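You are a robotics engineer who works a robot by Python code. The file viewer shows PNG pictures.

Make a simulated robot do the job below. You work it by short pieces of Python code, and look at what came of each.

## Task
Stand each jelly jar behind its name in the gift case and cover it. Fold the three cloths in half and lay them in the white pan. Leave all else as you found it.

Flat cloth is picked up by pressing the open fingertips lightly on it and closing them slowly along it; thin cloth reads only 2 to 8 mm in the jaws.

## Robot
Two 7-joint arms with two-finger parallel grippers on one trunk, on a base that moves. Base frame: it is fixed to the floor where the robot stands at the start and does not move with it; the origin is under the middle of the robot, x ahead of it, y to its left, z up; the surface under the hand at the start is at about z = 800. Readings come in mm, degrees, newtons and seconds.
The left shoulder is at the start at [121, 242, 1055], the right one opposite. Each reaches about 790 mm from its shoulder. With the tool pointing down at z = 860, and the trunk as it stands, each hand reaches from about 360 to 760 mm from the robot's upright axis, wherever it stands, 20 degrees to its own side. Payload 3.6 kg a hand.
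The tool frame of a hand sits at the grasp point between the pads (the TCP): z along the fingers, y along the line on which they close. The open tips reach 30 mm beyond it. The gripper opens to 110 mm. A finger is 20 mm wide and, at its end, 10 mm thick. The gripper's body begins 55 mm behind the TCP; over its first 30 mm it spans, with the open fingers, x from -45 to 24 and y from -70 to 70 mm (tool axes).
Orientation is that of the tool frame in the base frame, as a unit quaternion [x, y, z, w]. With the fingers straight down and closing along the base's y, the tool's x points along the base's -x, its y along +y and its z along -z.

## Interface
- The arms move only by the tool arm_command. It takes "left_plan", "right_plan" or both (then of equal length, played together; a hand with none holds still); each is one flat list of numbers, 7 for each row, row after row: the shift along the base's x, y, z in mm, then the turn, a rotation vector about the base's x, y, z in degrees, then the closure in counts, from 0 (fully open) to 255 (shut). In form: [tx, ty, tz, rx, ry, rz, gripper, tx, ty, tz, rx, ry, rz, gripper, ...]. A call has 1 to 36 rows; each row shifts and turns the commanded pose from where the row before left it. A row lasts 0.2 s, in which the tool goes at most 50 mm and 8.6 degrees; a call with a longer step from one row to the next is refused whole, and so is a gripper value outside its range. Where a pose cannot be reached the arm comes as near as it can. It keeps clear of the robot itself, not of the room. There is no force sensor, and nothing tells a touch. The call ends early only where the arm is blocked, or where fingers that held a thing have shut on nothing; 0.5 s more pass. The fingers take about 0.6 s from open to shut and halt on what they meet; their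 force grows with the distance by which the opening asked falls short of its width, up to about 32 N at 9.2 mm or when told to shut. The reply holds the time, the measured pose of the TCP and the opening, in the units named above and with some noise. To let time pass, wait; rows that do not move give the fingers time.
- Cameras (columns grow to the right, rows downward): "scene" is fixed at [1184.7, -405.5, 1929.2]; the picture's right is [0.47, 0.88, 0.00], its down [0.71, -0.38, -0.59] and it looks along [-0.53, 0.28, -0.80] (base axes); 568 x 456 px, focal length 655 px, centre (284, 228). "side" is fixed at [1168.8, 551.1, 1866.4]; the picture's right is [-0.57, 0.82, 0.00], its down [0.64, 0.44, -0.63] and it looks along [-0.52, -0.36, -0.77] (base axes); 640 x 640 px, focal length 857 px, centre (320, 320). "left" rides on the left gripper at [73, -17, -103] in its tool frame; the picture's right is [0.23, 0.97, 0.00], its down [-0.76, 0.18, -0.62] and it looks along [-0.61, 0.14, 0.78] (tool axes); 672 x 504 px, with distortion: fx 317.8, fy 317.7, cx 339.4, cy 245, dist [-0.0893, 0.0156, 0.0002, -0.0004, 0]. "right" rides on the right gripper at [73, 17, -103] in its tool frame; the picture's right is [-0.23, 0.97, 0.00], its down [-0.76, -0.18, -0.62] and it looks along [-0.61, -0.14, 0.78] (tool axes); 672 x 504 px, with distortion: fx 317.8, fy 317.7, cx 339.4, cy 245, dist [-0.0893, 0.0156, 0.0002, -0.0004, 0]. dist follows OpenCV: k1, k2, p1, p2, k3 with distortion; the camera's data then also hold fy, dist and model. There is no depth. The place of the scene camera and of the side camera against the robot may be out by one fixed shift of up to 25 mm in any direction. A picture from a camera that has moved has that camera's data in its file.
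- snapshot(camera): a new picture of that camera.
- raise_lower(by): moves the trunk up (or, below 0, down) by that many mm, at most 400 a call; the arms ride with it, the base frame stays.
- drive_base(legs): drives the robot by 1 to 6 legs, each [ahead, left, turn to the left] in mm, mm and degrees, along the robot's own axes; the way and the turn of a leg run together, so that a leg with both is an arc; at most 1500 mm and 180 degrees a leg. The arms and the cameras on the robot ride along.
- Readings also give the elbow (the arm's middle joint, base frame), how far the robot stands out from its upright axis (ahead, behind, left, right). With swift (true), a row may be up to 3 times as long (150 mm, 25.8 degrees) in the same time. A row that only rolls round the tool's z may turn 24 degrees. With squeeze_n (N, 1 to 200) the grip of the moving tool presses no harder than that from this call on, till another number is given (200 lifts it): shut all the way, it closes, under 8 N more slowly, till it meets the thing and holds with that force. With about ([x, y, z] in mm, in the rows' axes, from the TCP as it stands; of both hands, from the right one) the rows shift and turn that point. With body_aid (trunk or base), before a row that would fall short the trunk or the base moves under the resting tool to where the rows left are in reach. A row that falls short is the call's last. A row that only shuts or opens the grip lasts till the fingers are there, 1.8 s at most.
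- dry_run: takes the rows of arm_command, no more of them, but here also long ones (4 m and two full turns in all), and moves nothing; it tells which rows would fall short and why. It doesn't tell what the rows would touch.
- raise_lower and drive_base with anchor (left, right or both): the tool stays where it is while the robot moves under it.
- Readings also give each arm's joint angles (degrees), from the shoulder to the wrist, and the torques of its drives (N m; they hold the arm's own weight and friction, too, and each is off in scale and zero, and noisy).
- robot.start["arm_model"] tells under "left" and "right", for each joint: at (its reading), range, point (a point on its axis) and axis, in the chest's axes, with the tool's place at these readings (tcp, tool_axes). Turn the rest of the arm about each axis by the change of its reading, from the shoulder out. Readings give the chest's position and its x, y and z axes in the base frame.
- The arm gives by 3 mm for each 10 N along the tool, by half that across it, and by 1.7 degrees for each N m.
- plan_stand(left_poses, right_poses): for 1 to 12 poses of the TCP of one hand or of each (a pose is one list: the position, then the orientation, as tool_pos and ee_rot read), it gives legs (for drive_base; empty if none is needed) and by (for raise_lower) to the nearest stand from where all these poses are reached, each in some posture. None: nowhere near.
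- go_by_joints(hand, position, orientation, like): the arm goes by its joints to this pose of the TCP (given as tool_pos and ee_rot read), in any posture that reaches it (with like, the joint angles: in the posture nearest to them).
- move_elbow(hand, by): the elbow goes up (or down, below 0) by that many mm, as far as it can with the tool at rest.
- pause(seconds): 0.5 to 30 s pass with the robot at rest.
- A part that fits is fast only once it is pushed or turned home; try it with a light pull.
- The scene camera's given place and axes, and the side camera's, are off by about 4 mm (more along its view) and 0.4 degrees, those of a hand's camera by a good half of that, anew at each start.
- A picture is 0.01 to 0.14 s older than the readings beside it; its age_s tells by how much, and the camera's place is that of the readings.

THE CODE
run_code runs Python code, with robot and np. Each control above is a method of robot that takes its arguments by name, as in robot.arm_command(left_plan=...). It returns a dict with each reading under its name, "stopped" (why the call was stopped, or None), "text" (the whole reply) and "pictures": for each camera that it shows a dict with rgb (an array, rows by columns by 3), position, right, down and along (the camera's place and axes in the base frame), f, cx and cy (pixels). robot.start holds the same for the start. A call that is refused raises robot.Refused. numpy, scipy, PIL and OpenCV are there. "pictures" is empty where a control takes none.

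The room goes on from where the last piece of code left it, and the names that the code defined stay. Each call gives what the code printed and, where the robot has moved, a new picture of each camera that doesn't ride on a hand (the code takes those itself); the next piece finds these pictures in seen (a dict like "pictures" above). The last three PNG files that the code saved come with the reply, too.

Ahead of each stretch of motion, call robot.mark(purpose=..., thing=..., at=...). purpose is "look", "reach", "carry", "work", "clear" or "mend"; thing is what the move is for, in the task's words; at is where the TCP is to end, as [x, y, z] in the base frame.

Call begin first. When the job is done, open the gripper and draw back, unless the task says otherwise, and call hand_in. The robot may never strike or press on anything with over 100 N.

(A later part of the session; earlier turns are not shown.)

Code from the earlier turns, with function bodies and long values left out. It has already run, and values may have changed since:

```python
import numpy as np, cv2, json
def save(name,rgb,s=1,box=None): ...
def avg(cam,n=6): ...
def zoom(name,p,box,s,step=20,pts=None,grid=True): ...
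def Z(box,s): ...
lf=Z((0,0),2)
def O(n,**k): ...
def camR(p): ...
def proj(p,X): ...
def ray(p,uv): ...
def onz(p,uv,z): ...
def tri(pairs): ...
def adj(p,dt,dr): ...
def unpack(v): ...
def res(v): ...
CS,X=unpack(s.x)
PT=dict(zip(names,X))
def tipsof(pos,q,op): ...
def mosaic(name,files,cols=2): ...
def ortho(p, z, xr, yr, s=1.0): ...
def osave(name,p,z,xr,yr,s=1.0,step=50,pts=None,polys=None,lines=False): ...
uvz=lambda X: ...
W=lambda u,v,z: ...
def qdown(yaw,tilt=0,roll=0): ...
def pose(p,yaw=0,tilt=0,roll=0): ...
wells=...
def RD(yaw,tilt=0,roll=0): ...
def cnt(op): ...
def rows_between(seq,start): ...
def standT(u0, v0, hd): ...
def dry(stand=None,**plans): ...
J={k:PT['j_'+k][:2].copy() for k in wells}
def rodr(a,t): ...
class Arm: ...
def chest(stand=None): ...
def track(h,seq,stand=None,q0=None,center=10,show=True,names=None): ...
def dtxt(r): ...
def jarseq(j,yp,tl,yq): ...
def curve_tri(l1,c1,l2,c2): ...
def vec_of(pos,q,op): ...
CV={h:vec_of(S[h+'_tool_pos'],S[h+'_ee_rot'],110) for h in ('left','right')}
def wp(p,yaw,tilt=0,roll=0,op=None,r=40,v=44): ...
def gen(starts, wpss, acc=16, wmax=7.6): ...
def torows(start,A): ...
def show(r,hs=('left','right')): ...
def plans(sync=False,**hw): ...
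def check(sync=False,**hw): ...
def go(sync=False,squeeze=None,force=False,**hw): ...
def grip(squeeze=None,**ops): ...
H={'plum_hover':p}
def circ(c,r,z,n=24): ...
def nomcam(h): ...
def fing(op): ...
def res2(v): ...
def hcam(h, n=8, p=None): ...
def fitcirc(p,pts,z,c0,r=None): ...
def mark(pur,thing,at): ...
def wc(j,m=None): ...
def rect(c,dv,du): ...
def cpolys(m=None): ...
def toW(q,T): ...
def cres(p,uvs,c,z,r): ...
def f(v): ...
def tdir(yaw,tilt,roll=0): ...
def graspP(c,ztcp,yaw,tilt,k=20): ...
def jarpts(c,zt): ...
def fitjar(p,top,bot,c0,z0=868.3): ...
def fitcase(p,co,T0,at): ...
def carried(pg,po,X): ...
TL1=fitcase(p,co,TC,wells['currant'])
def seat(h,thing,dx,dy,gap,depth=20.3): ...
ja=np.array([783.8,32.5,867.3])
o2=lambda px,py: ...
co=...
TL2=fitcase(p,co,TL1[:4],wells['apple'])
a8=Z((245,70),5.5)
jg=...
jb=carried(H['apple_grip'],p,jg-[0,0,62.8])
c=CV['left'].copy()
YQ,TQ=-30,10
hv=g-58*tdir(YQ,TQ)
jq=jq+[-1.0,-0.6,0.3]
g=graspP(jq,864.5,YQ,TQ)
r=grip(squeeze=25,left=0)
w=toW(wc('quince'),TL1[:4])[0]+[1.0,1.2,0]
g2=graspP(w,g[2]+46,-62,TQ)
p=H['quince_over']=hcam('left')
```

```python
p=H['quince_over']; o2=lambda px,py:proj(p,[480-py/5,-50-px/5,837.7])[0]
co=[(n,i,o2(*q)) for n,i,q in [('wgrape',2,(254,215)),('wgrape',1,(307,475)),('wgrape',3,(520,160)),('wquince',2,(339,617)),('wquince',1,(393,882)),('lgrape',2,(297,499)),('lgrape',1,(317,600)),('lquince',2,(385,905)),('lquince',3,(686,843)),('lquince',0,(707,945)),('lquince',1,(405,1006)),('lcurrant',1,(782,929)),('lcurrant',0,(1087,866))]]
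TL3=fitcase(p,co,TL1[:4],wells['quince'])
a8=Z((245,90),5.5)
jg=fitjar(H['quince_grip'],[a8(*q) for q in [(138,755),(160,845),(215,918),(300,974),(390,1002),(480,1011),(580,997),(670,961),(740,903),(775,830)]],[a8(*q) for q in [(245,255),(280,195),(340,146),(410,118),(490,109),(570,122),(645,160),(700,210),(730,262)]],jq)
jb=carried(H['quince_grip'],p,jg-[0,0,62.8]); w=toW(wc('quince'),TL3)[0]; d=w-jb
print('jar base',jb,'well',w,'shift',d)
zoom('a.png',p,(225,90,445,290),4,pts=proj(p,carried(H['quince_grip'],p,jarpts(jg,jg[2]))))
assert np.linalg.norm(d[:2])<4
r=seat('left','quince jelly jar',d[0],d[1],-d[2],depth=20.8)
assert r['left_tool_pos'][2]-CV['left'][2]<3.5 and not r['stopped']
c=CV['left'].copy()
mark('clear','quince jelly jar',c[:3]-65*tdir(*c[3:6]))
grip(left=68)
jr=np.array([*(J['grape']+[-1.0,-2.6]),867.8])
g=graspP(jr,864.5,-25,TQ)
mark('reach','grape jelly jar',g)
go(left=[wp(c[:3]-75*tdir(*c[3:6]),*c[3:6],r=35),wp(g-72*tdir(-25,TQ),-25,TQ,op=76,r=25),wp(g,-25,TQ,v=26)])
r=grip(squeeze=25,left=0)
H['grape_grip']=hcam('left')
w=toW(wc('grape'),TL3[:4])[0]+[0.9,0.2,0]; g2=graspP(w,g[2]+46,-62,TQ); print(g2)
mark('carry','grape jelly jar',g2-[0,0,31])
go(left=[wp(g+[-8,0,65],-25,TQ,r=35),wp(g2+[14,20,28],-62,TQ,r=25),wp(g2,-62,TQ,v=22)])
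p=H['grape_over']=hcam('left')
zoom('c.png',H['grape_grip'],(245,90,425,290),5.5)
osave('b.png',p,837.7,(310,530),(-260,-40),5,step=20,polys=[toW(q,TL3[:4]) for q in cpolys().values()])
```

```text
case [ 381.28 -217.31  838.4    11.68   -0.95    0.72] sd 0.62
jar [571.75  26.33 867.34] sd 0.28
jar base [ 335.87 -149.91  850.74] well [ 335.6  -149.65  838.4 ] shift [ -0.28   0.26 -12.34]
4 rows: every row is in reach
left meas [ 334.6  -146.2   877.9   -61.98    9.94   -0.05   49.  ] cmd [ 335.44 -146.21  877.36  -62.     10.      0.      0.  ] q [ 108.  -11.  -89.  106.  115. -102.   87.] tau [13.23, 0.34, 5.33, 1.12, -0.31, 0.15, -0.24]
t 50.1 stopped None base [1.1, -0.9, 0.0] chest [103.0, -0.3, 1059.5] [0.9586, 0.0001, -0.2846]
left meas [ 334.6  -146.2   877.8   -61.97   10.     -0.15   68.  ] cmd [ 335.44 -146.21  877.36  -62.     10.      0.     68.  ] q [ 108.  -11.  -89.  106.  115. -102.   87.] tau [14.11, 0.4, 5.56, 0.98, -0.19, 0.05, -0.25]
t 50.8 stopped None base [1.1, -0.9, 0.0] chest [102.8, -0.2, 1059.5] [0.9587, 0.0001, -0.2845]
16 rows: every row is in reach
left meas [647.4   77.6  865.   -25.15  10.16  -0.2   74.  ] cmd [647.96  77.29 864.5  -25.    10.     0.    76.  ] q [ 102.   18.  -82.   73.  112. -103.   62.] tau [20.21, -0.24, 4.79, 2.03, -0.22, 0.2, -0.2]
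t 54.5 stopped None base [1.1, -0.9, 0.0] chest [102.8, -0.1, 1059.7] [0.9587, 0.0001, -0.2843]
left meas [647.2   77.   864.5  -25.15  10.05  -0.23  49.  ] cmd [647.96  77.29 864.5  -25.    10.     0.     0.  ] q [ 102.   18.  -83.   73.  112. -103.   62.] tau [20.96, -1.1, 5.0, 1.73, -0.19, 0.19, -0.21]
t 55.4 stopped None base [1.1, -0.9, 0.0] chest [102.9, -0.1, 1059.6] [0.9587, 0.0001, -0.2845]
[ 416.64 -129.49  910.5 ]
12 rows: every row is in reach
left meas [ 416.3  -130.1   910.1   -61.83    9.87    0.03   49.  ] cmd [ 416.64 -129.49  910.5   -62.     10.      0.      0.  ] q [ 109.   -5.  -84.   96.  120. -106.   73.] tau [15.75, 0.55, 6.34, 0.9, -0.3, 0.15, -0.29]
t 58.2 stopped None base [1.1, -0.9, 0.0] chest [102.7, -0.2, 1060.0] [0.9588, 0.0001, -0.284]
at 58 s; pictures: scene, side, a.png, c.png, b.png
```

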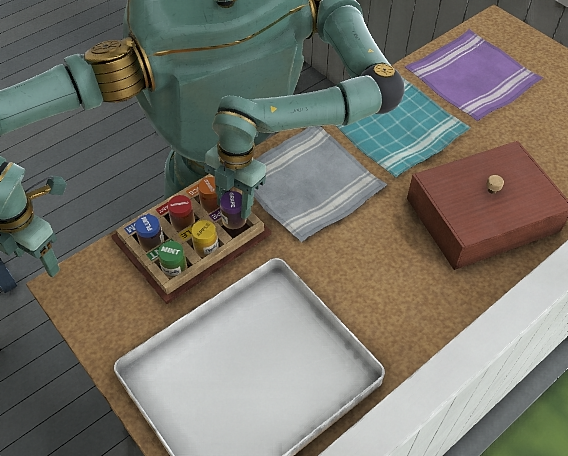

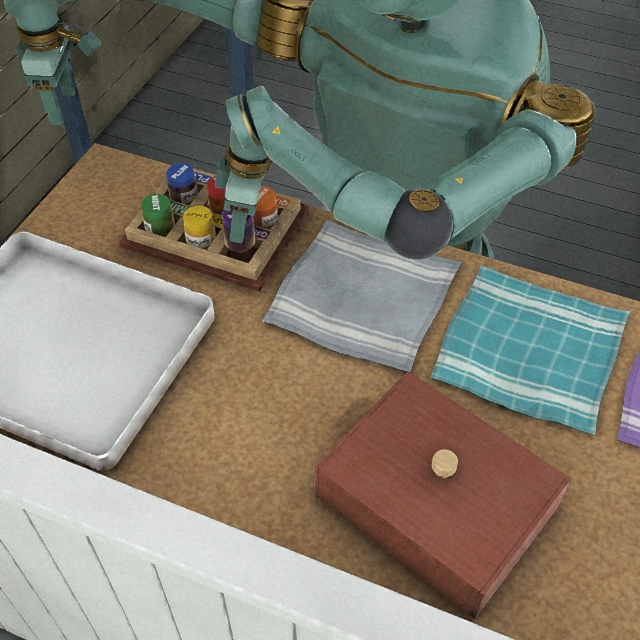

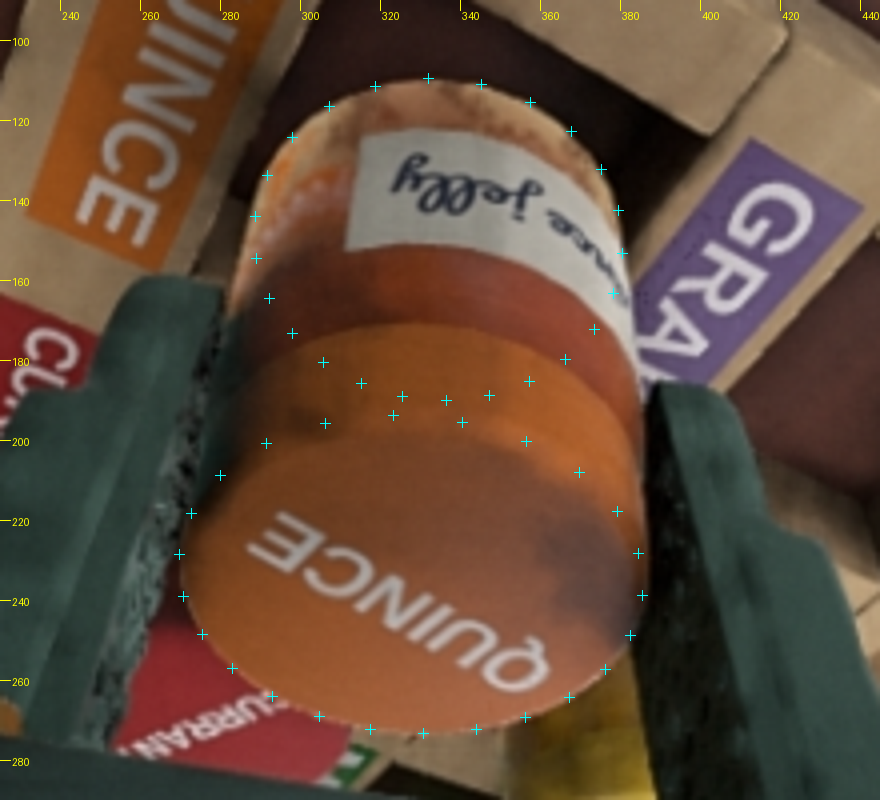

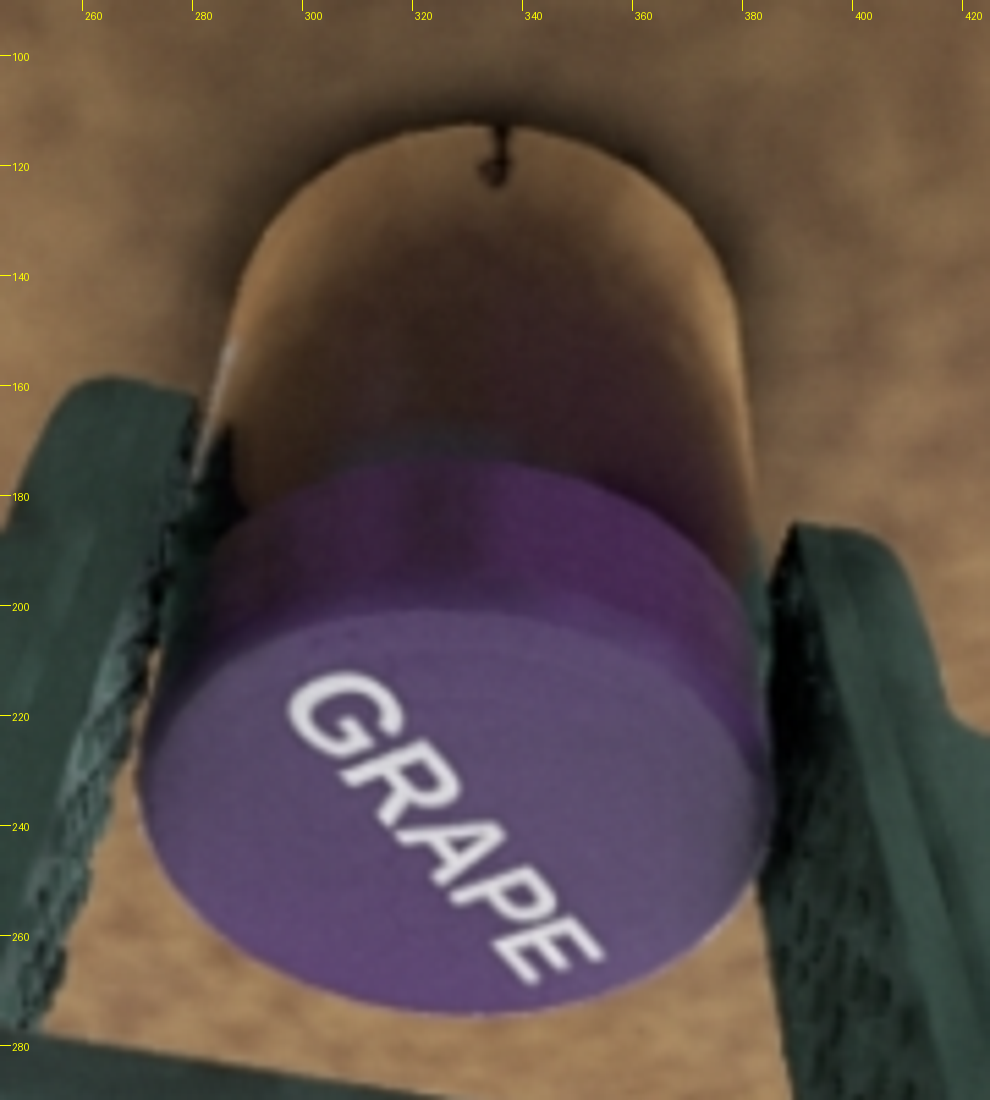

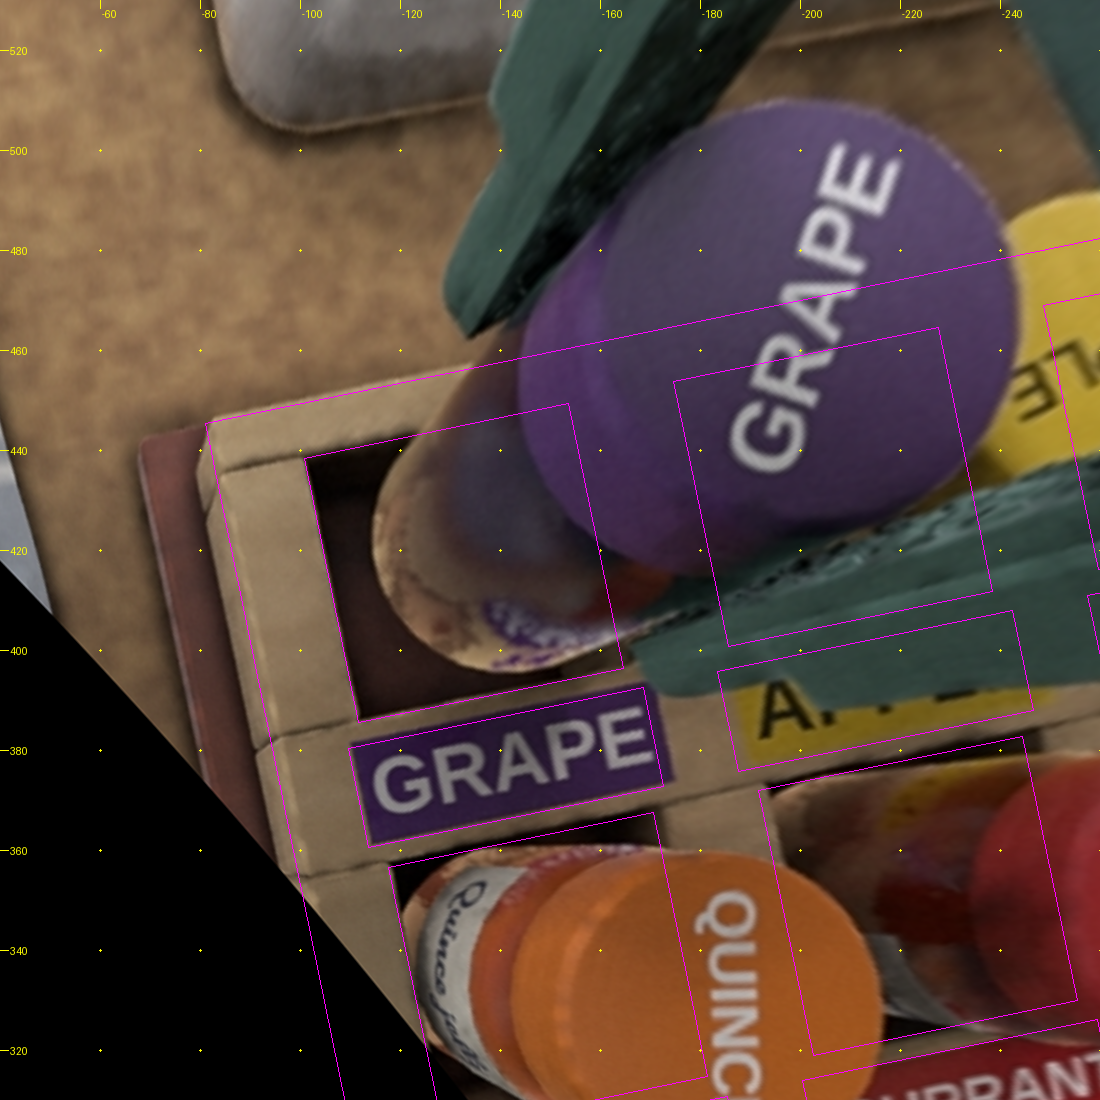

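```python
p=H['grape_over']; o2=lambda px,py:proj(p,[530-py/5,-40-px/5,837.7])[0]
co=[(n,i,o2(*q)) for n,i,q in [('wgrape',2,(304,455)),('wgrape',1,(359,718)),('wquince',2,(390,861)),('wquince',3,(660,807)),('wcurrant',2,(767,784)),('wcurrant',3,(1041,728)),('lgrape',2,(348,742)),('lgrape',1,(369,843)),('lgrape',0,(675,780)),('lapple',1,(744,766))]]
TL4=fitcase(p,co,TL3[:4],wells['grape'])
jg=fitjar(H['grape_grip'],[a8(*q) for q in [(136,775),(157,855),(210,925),(295,979),(385,1007),(480,1016),(580,1002),(665,968),(735,912),(770,840)]],[a8(*q) for q in [(245,268),(280,208),(340,160),(410,132),(485,123),(565,135),(640,172),(698,225),(728,278)]],jr)
jb=carried(H['grape_grip'],p,jg-[0,0,62.8]); w=toW(wc('grape'),TL4)[0]; d=w-jb
print('jar base',jb,'well',w,'shift',d)
assert np.linalg.norm(d[:2])<4
r=seat('left','grape jelly jar',d[0],d[1],-d[2],depth=20.8)
zoom('c.png',hcam('left'),(0,0,672,400),1.5)
K=PT['knob'][:2]; cc=TL4[:2]
for yaw,tl in [(-60,0),(-80,0),(-60,8),(-80,8)]:
    seq=[([*CV['left'][:2],980],RD(-62,10)),([*K,975],RD(yaw,tl)),([*K,915],RD(yaw,tl)),([*K,1010],RD(yaw,tl)),([*cc,1010],RD(yaw+17.8,tl)),([*cc,926],RD(yaw+17.8,tl))]
    print(yaw,tl); track('left',seq); print(dry(left=seq)['text'])
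osave('t1.png',CS['side'],911.6,(580,670),(310,400),6,step=10)
osave('t2.png',CS['scene'],911.6,(580,670),(310,400),6,step=10)
osave('t3.png',CS['left'],911.6,(580,670),(310,400),6,step=10)
mosaic('a.png',['t1.png','t2.png','t3.png'],3)
```

```text
case [ 382.38 -217.12  838.87   11.77   -0.84    0.17] sd 0.6
jar [651.76  74.71 866.92] sd 0.25
jar base [ 418.13 -134.88  849.54] well [ 418.32 -132.5   838.87] shift [  0.2    2.38 -10.68]
4 rows: every row is in reach
left meas [ 416.6  -126.9   878.9   -61.83    9.87    0.03   49.  ] cmd [ 416.84 -127.11  879.02  -62.     10.      0.      0.  ] q [ 104.   -4.  -86.   98.  115. -106.   73.] tau [16.08, -0.28, 6.24, 1.56, -0.23, 0.14, -0.27]
t 59.4 stopped None base [1.1, -0.9, 0.0] chest [102.6, -0.1, 1060.2] [0.9589, 0.0001, -0.2839]
-60 0
0 [ 417. -127.  980.] q [ 120.   -4.  -82.   93.  132. -107.   71.] err 0/0 elbow [ 421.  188. 1130.]
1 [624. 356. 975.] q [ 120.   46.  -92.   69.  140. -125.    8.] err 0/0 elbow [ 354.  444. 1109.]
2 [624. 356. 915.] q [ 111.   47.  -89.   73.  131. -118.    5.] err 0/0 elbow [ 353.  452. 1075.]
3 [ 624.  356. 1010.] q [ 124.   44.  -93.   66.  145. -130.   10.] err 0/0 elbow [ 355.  436. 1129.]
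4 [ 382. -217. 1010.] q [ 137.  -18.  -92.   65.  154. -105.   81.] err 71/71 elbow [ 370.  116. 1199.]
5 [ 382. -217.  926.] q [ 112.  -13.  -81.   77.  128. -112.   95.] err 99/99 elbow [ 418.  146. 1086.]
left hand would fall short: row 1, 2, 5, 6 (row 1: joint 2 at its end (1 is at the shoulder); short by 245.0 mm and 43.0 degrees; no clear posture reaches the last pose from here; it does with the base 0.0 mm ahead and -450.0 to the left; with body_aid the robot looks for a place from which the rows are in reach)
-80 0
0 [ 417. -127.  980.] q [ 120.   -4.  -82.   93.  132. -107.   71.] err 0/0 elbow [ 421.  188. 1130.]
1 [624. 356. 975.] q [ 119.   46.  -91.   69.  140. -126.  -12.] err 0/0 elbow [ 354.  444. 1108.]
2 [624. 356. 915.] q [ 111.   47.  -88.   73.  131. -118.  -15.] err 0/0 elbow [ 353.  452. 1075.]
3 [ 624.  356. 1010.] q [ 124.   44.  -93.   66.  145. -130.  -10.] err 0/0 elbow [ 355.  436. 1129.]
4 [ 382. -217. 1010.] q [ 137.  -18.  -92.   65.  154. -105.   61.] err 71/71 elbow [ 370.  116. 1199.]
5 [ 382. -217.  926.] q [ 117.  -13.  -87.   78.  132. -104.   70.] err 90/90 elbow [ 414.  145. 1112.]
left hand would fall short: row 1, 2, 5, 6 (row 1: joint 2 at its end (1 is at the shoulder); short by 245.0 mm and 43.0 degrees; no clear posture reaches the last pose from here; it does with the base 0.0 mm ahead and -450.0 to the left; with body_aid the robot looks for a place from which the rows are in reach)
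-60 8
0 [ 417. -127.  980.] q [ 120.   -4.  -82.   93.  132. -107.   71.] err 0/0 elbow [ 421.  188. 1130.]
1 [624. 356. 975.] q [ 115.   50.  -84.   72.  138. -121.    5.] err 0/0 elbow [ 342.  460. 1092.]
2 [624. 356. 915.] q [ 107.   51.  -81.   75.  129. -113.    1.] err 0/0 elbow [ 339.  467. 1060.]
3 [ 624.  356. 1010.] q [ 120.   48.  -85.   69.  142. -126.    8.] err 0/0 elbow [ 345.  453. 1111.]
4 [ 382. -217. 1010.] q [139. -15. -92.  74. 144. -95.  81.] err 65/65 elbow [ 369.  130. 1211.]
5 [ 382. -217.  926.] q [124. -14. -94.  80. 128. -92.  87.] err 74/74 elbow [ 403.  136. 1144.]
left hand would fall short: row 1, 2, 5, 6 (row 1: joint 2 at its end (1 is at the shoulder); short by 245.0 mm and 43.0 degrees; no clear posture reaches the last pose from here; it does with the base 0.0 mm ahead and -450.0 to the left; with body_aid the robot looks for a place from which the rows are in reach)
-80 8
0 [ 417. -127.  980.] q [ 120.   -4.  -82.   93.  132. -107.   71.] err 0/0 elbow [ 421.  188. 1130.]
1 [624. 356. 975.] q [ 115.   48.  -84.   69.  141. -124.  -14.] err 0/0 elbow [ 348.  454. 1093.]
2 [624. 356. 915.] q [ 107.   50.  -81.   72.  133. -116.  -19.] err 0/0 elbow [ 344.  461. 1060.]
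3 [ 624.  356. 1010.] q [ 120.   46.  -86.   65.  146. -129.  -12.] err 0/0 elbow [ 351.  447. 1113.]
4 [ 382. -217. 1010.] q [136. -13. -90.  74. 144. -96.  61.] err 82/82 elbow [ 380.  145. 1202.]
5 [ 382. -217.  926.] q [ 118.  -21.  -88.   80.  127. -100.   70.] err 8/8 elbow [ 396.  103. 1111.]
left hand would fall short: row 1, 2, 5, 6 (row 1: joint 2 at its end (1 is at the shoulder); short by 245.0 mm and 43.0 degrees; no clear posture reaches the last pose from here; it does with the base 0.0 mm ahead and -450.0 to the left; with body_aid the robot looks for a place from which the rows are in reach)
at 59 s; pictures: scene, side, c.png, a.png
```

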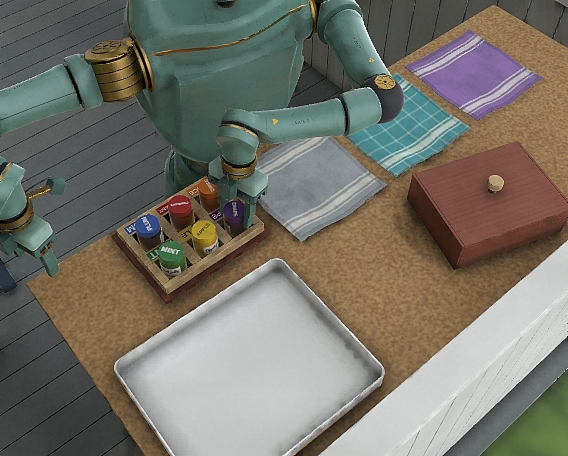

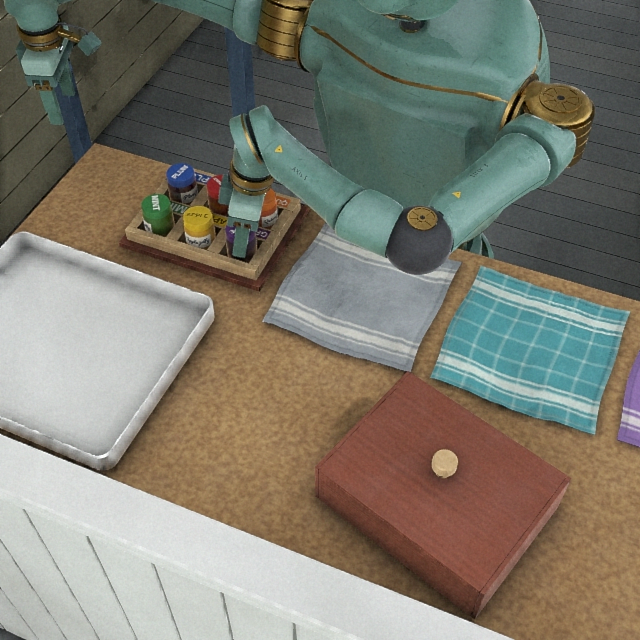

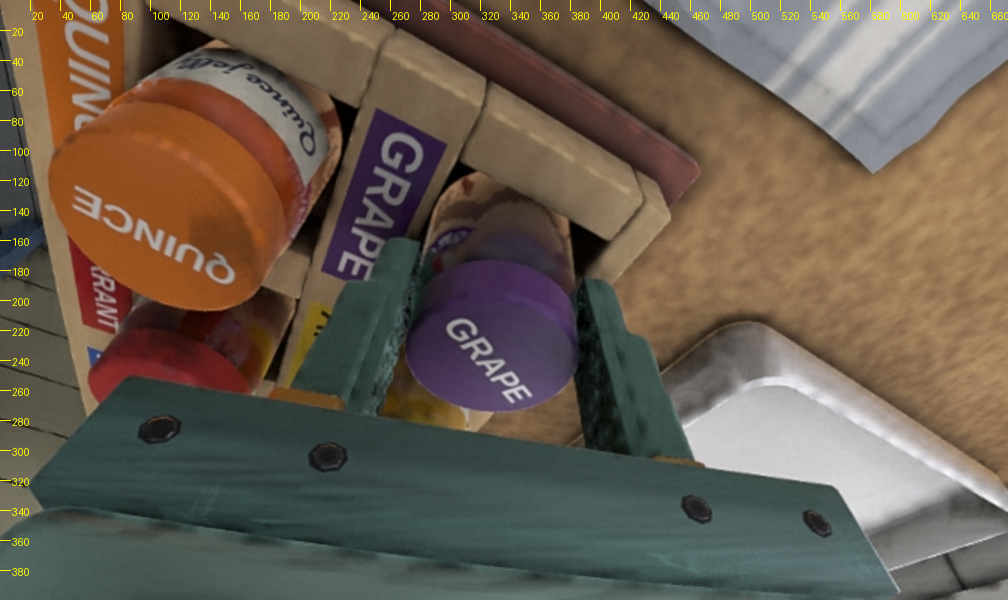

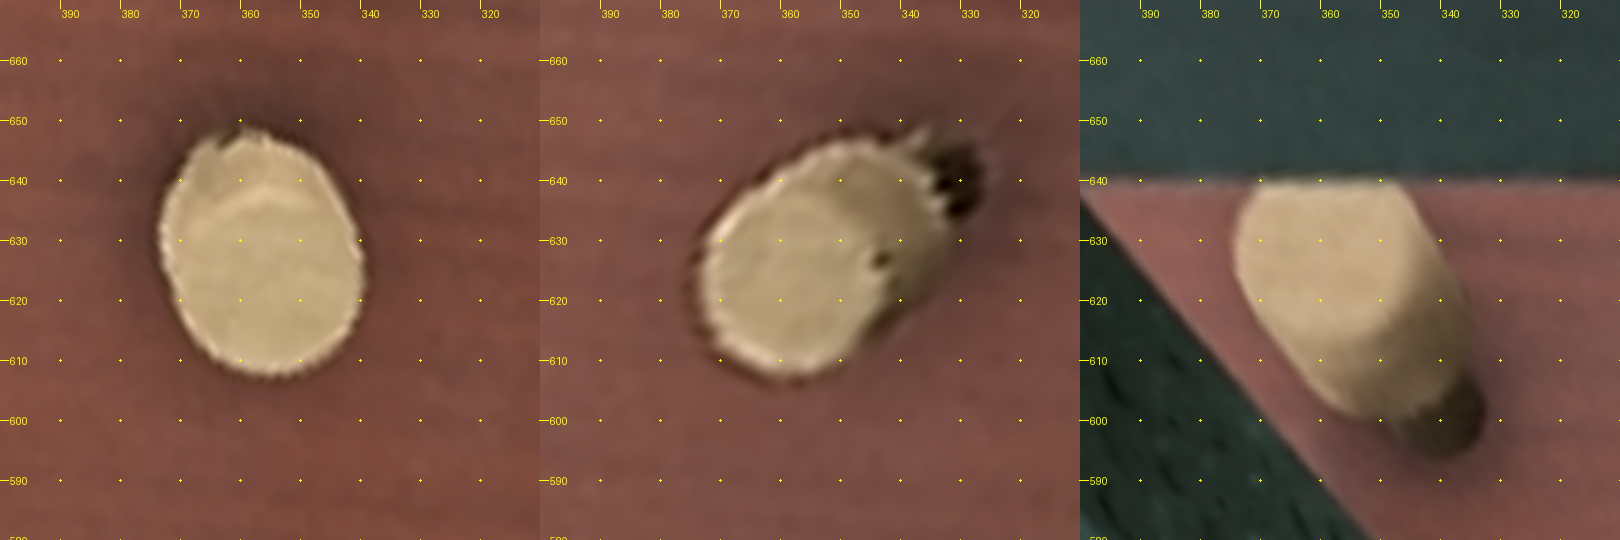

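```python
def dry(stand=None,**plans):
    T=standT(*stand) if stand else (lambda p,R:(np.asarray(p,float),R))
    kw={h+'_plan':rows_between([(*T(p,R),100) for p,R in seq],(CV[h][:3],RD(*CV[h][3:6]))) for h,seq in plans.items()}
    return robot.dry_run(**kw)
for yaw,tl in [(-80,15),(-80,20),(-80,25),(-95,20),(-70,25)]:
    kp=graspP(K,0,yaw,tl)[:2]; cp_=graspP(cc,0,yaw+17.8,tl)[:2]
    seq=[([*CV['left'][:2],960],RD(-62,10)),([*kp,975],RD(yaw,tl)),([*kp,917],RD(yaw,tl)),([*kp,1003],RD(yaw,tl)),([*cp_,1003],RD(yaw+17.8,tl)),([*cp_,928],RD(yaw+17.8,tl))]
    print(yaw,tl); track('left',seq); print(dry(left=seq)['text'])
```

```text
-80 15
0 [ 417. -127.  960.] q [ 117.   -4.  -83.   95.  128. -106.   72.] err 0/0 elbow [ 424.  189. 1113.]
1 [623. 361. 975.] q [ 111.   50.  -77.   68.  142. -123.  -17.] err 0/0 elbow [ 342.  463. 1079.]
2 [623. 361. 917.] q [ 102.   52.  -74.   71.  135. -115.  -22.] err 0/0 elbow [ 337.  469. 1047.]
3 [ 623.  361. 1003.] q [ 115.   49.  -78.   65.  146. -128.  -15.] err 0/0 elbow [ 345.  458. 1094.]
4 [ 380. -213. 1003.] q [ 126.  -18.  -81.   82.  129. -100.   71.] err 0/0 elbow [ 391.  117. 1154.]
5 [ 380. -213.  928.] q [116. -18. -87.  87. 118. -95.  72.] err 0/0 elbow [ 404.  117. 1105.]
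every row is in reach
-80 20
0 [ 417. -127.  960.] q [ 117.   -4.  -83.   95.  128. -106.   72.] err 0/0 elbow [ 424.  189. 1113.]
1 [623. 362. 975.] q [ 108.   51.  -72.   67.  144. -123.  -19.] err 0/0 elbow [ 338.  467. 1069.]
2 [623. 362. 917.] q [  98.   52.  -68.   70.  136. -115.  -24.] err 0/0 elbow [ 332.  472. 1036.]
3 [ 623.  362. 1003.] q [ 111.   50.  -72.   64.  147. -128.  -16.] err 0/0 elbow [ 342.  462. 1082.]
4 [ 379. -211. 1003.] q [125. -15. -81.  88. 123. -95.  72.] err 0/0 elbow [ 397.  130. 1153.]
5 [ 379. -211.  928.] q [116. -16. -88.  92. 111. -90.  74.] err 0/0 elbow [ 409.  130. 1105.]
every row is in reach
-80 25
0 [ 417. -127.  960.] q [ 117.   -4.  -83.   95.  128. -106.   72.] err 0/0 elbow [ 424.  189. 1113.]
1 [623. 364. 975.] q [ 104.   52.  -66.   66.  145. -122.  -20.] err 0/0 elbow [ 335.  471. 1058.]
2 [623. 364. 917.] q [  94.   53.  -61.   69.  137. -116.  -26.] err 0/0 elbow [ 328.  474. 1024.]
3 [ 623.  364. 1003.] q [ 107.   50.  -65.   64.  148. -128.  -16.] err 0/0 elbow [ 340.  465. 1070.]
4 [ 378. -210. 1003.] q [124. -13. -81.  93. 116. -91.  74.] err 0/0 elbow [ 403.  143. 1150.]
5 [ 378. -210.  928.] q [115. -13. -88.  97. 104. -86.  76.] err 0/0 elbow [ 414.  142. 1102.]
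every row is in reach
-95 20
0 [ 417. -127.  960.] q [ 117.   -4.  -83.   95.  128. -106.   72.] err 0/0 elbow [ 424.  189. 1113.]
1 [625. 363. 975.] q [ 110.   47.  -74.   59.  150. -130.  -32.] err 0/0 elbow [ 353.  452. 1076.]
2 [625. 363. 917.] q [ 100.   49.  -70.   62.  142. -123.  -37.] err 0/0 elbow [ 348.  458. 1041.]
3 [ 625.  363. 1003.] q [ 114.   46.  -76.   56.  154. -134.  -29.] err 0/0 elbow [ 356.  446. 1092.]
4 [ 381. -210. 1003.] q [122. -14. -80.  87. 124. -94.  55.] err 0/0 elbow [ 404.  137. 1140.]
5 [ 381. -210.  928.] q [113. -14. -86.  91. 113. -89.  55.] err 0/0 elbow [ 415.  138. 1092.]
every row is in reach
-70 25
0 [ 417. -127.  960.] q [ 117.   -4.  -83.   95.  128. -106.   72.] err 0/0 elbow [ 424.  189. 1113.]
1 [621. 364. 975.] q [ 103.   55.  -66.   72.  140. -116.  -12.] err 0/0 elbow [ 323.  481. 1055.]
2 [621. 364. 917.] q [  93.   56.  -61.   74.  133. -109.  -17.] err 0/0 elbow [ 316.  485. 1022.]
3 [ 621.  364. 1003.] q [ 105.   53.  -63.   70.  143. -122.   -8.] err 0/0 elbow [ 329.  476. 1064.]
4 [ 377. -210. 1003.] q [127. -15. -83.  93. 116. -93.  87.] err 0/0 elbow [ 396.  134. 1161.]
5 [ 377. -210.  928.] q [118. -15. -89.  97. 104. -89.  89.] err 0/0 elbow [ 409.  131. 1112.]
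every row is in reach
at 59 s; pictures: scene, side
```

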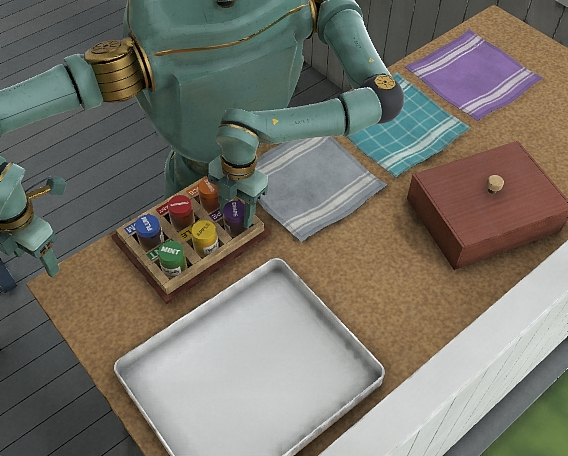

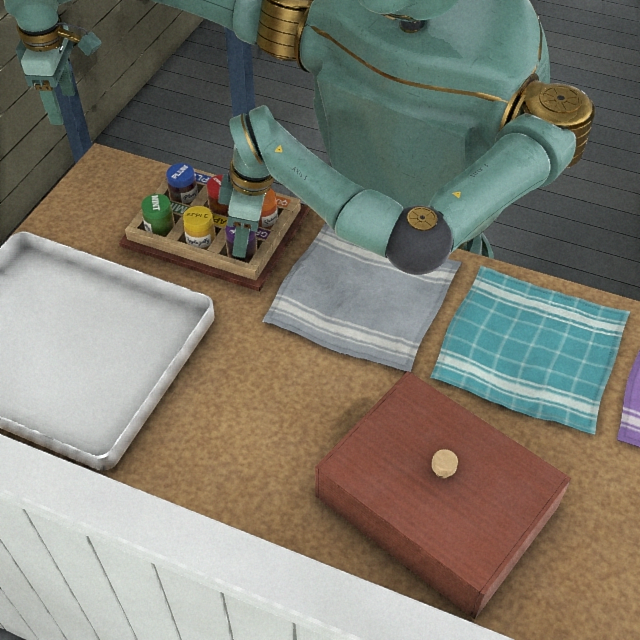

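```python
c=CV['left'].copy()
mark('clear','grape jelly jar',c[:3]-65*tdir(*c[3:6]))
grip(left=68)
YK,TK=-80,18
g=graspP(K+[0,-1],919,YK,TK,k=13); hv=g-50*tdir(YK,TK)
mark('reach','cover of the gift case',g)
go(left=[wp(c[:3]-90*tdir(*c[3:6]),*c[3:6],r=40),wp(hv+[-10,-10,22],YK,TK,op=58,r=22),wp(hv,YK,TK)])
p=H['knob_hover']=hcam('left')
CO=[PT['k_nR'],PT['k_nL'],PT['k_nL']+PT['k_fR']-PT['k_nR'],PT['k_fR']]
zoom('a.png',p,(0,0,672,400),2,pts=proj(p,np.vstack([circ(K,15.5,915),CO])))
zoom('b.png',p,(260,80,420,240),6)
```

```text
left meas [ 416.4  -126.5   879.6   -61.83    9.87    0.03   68.  ] cmd [ 416.84 -127.11  879.02  -62.     10.      0.     68.  ] q [ 104.   -4.  -86.   98.  115. -106.   73.] tau [15.75, -0.14, 5.64, 1.28, -0.16, 0.05, -0.26]
t 60.0 stopped None base [1.1, -0.9, 0.0] chest [102.5, -0.0, 1060.3] [0.9589, 0.0001, -0.2837]
18 rows: every row is in reach
left meas [620.1  374.8  965.7  -80.33  18.13   0.1   58.9 ] cmd [620.72 373.92 966.55 -80.    18.     0.    58.  ] q [  98.   49.  -54.   67.  140. -135.  -12.] tau [17.77, 1.4, 4.33, 3.39, 0.08, 0.36, -0.18]
t 64.0 stopped None base [1.1, -0.9, 0.0] chest [102.3, -0.1, 1060.7] [0.9591, 0.0, -0.283]
at 64 s; pictures: scene, side, a.png, b.png
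```

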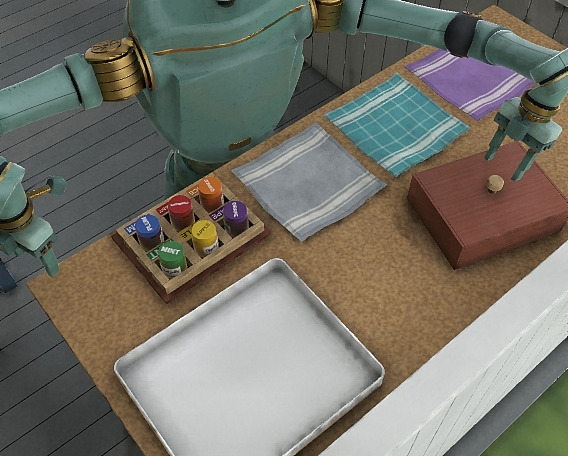

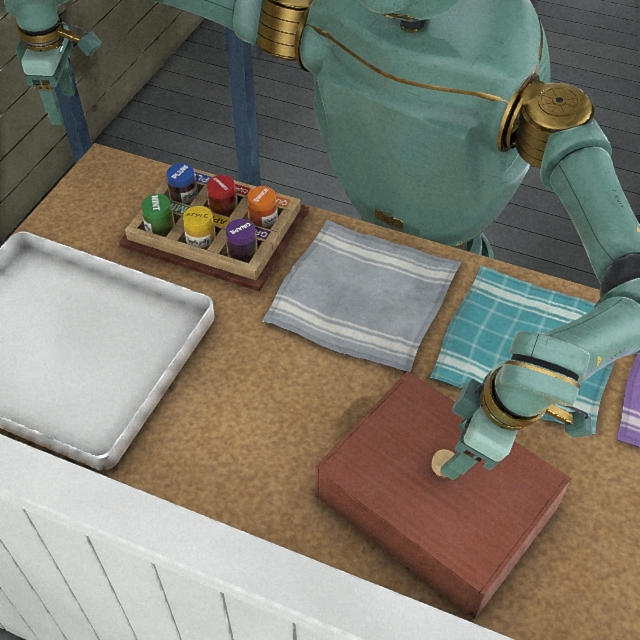

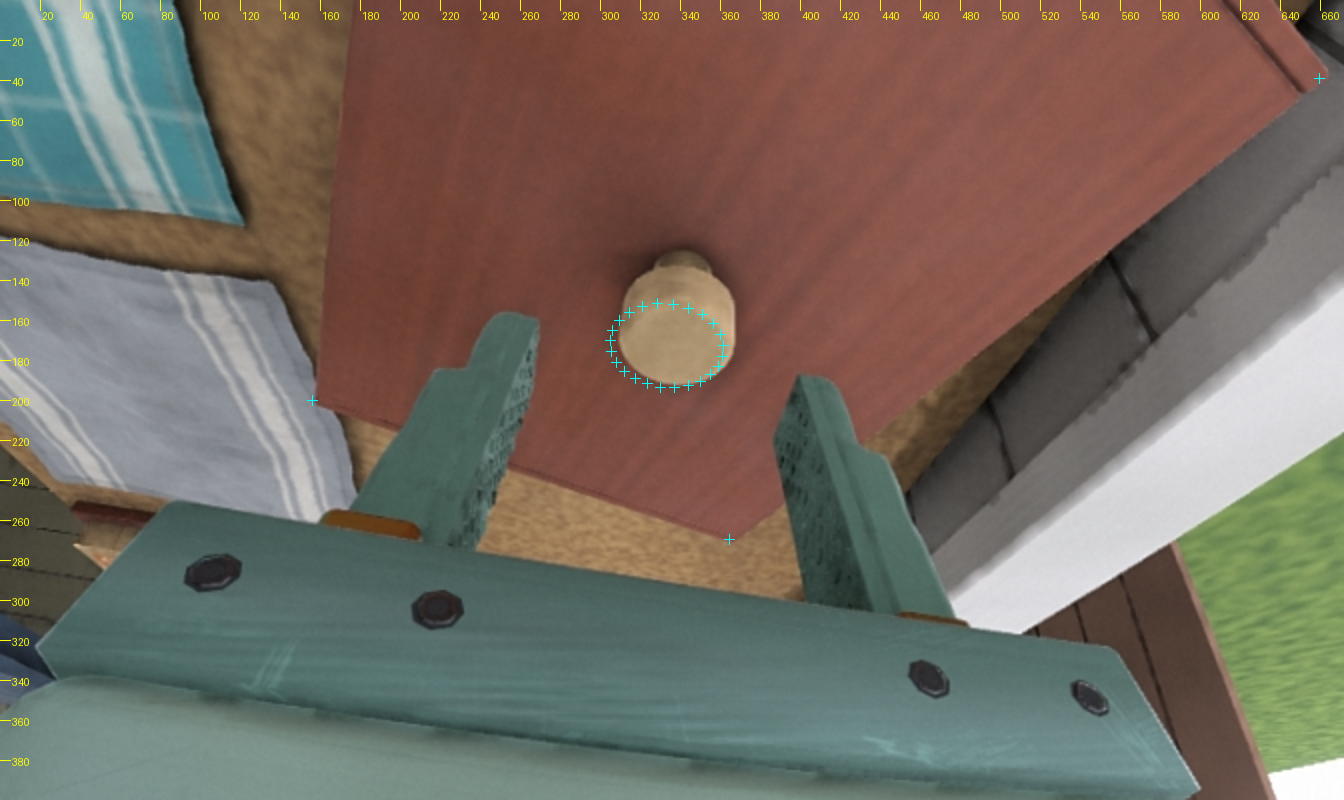

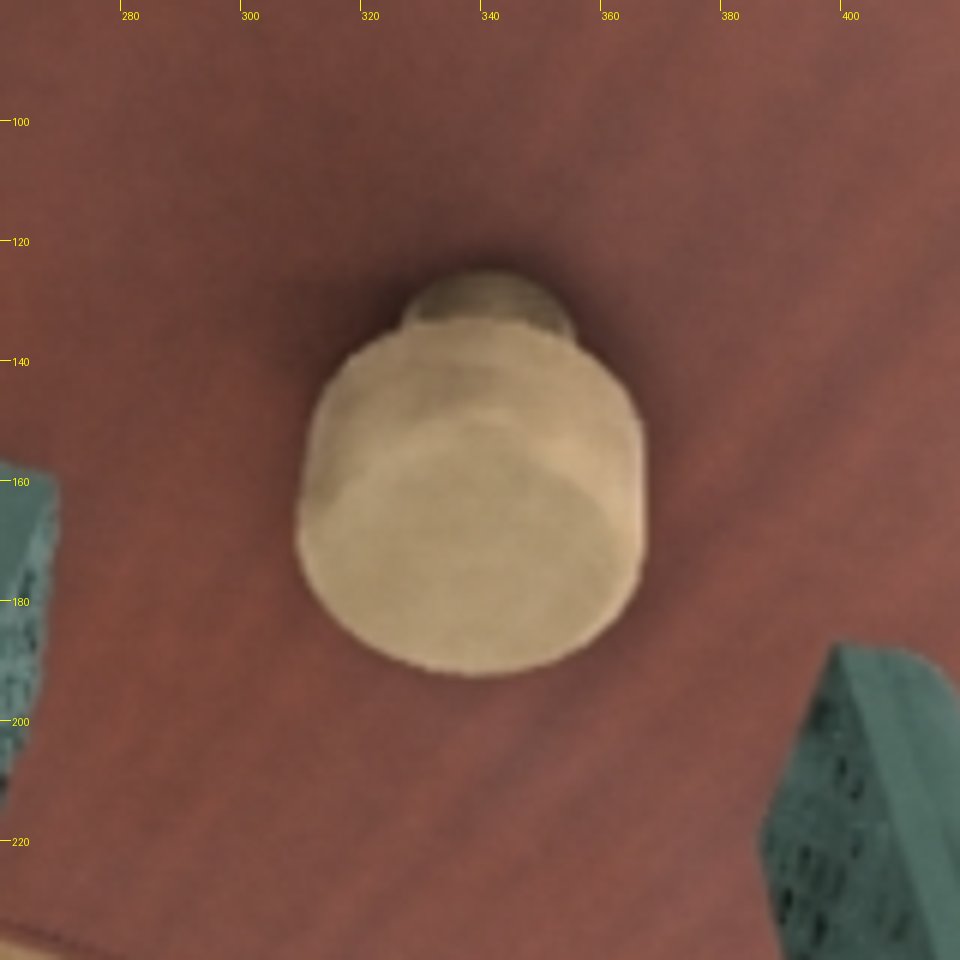

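```python
a9=Z((260,80),6)
kt=[a9(*q) for q in [(297,535),(312,590),(355,640),(415,668),(480,677),(545,665),(600,633),(635,585),(647,535)]]
for z in (912,915,918): print(z,fitcirc(p,kt,z,K))
print('stem',fitcirc(p,[a9(*q) for q in [(403,320),(425,288),(455,273),(490,269),(525,277),(555,300),(575,335)]],882,K))
print([onz(p,q,882) for q in (lf(318,403),lf(734,541),lf(1329,72),lf(1301,93))])
kk=fitcirc(p,kt,915,K)[0][:2]+[0.3,0]
g=graspP(kk,920,YK,TK,k=13)
mark('reach','cover of the gift case',g)
go(left=[wp(g+[0,8,28],YK,TK,r=10,v=25),wp(g,YK,TK,v=20)])
r=grip(squeeze=32,left=0)
H['knob_grip']=hcam('left')
assert 25<r['left_opening']<36
cc=np.array([382.0,-218.2]); YK2=YK+17.6
g2=graspP(cc,g[2]+88,YK2,TK,k=13)
mark('carry','cover of the gift case',g2-[0,0,77])
go(left=[wp(g+[0,0,40],YK,TK,r=20,v=20),wp(g+[-20,-40,95],YK+2,TK,r=40,v=30),wp(g2+[60,150,12],YK2-3,TK,r=70,v=38),wp(g2,YK2,TK,v=30)])
p=H['cover_over']=hcam('left')
def fix(c,n=6):
    q=dict(CS[c]); q['rgb']=avg(c,n)['rgb']; return q
F={c:fix(c) for c in ('scene','side')}
zoom('a.png',p,(0,0,672,400),2)
zoom('b.png',F['scene'],(80,110,300,320),5)
zoom('c.png',F['side'],(90,80,330,300),5)
```

```text
912 (array([626.85, 355.33,  16.04]), np.float64(0.2857022954287497))
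915 (array([625.96, 358.04,  15.67]), np.float64(0.2791195243801919))
918 (array([625.08, 360.75,  15.3 ]), np.float64(0.2725367533317263))
stem (array([626.45, 356.03,   8.88]), np.float64(0.07031981730170511))
[array([513.94, 236.73, 882.  ]), array([713.07, 216.03, 882.  ]), array([737.46, 475.5 , 882.  ]), array([736.64, 469.9 , 882.  ])]
4 rows: every row is in reach
left meas [624.5  362.3  919.1  -80.19  17.98   0.25  58.9 ] cmd [625.57 362.   920.   -80.    18.     0.    58.  ] q [  90.   48.  -52.   70.  132. -128.  -16.] tau [17.62, 2.6, 4.44, 3.5, 0.16, 0.29, -0.22]
t 65.2 stopped None base [1.1, -0.9, 0.0] chest [102.3, -0.2, 1060.7] [0.9591, 0.0, -0.2831]
left meas [624.6  362.4  919.5  -80.17  17.9    0.18  31.  ] cmd [625.57 362.   920.   -80.    18.     0.     0.  ] q [  90.   48.  -52.   70.  132. -128.  -16.] tau [18.16, 1.87, 4.72, 3.86, 0.44, 0.45, -0.2]
t 66.0 stopped None base [1.1, -0.9, 0.0] chest [102.4, 0.0, 1060.7] [0.9591, 0.0, -0.2832]
23 rows: every row is in reach
left meas [ 380.1  -215.3  1007.9   -62.43   17.86    0.06   31.  ] cmd [ 380.14 -214.64 1008.    -62.4    18.      0.      0.  ] q [ 122.  -18.  -77.   84.  124. -104.   74.] tau [14.71, 3.04, 6.6, -0.85, -0.52, 0.19, -0.29]
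t 71.1 stopped None base [1.1, -0.9, 0.0] chest [102.7, -0.3, 1060.1] [0.9588, 0.0001, -0.2841]
at 71 s; pictures: scene, side, a.png, b.png, c.png
```

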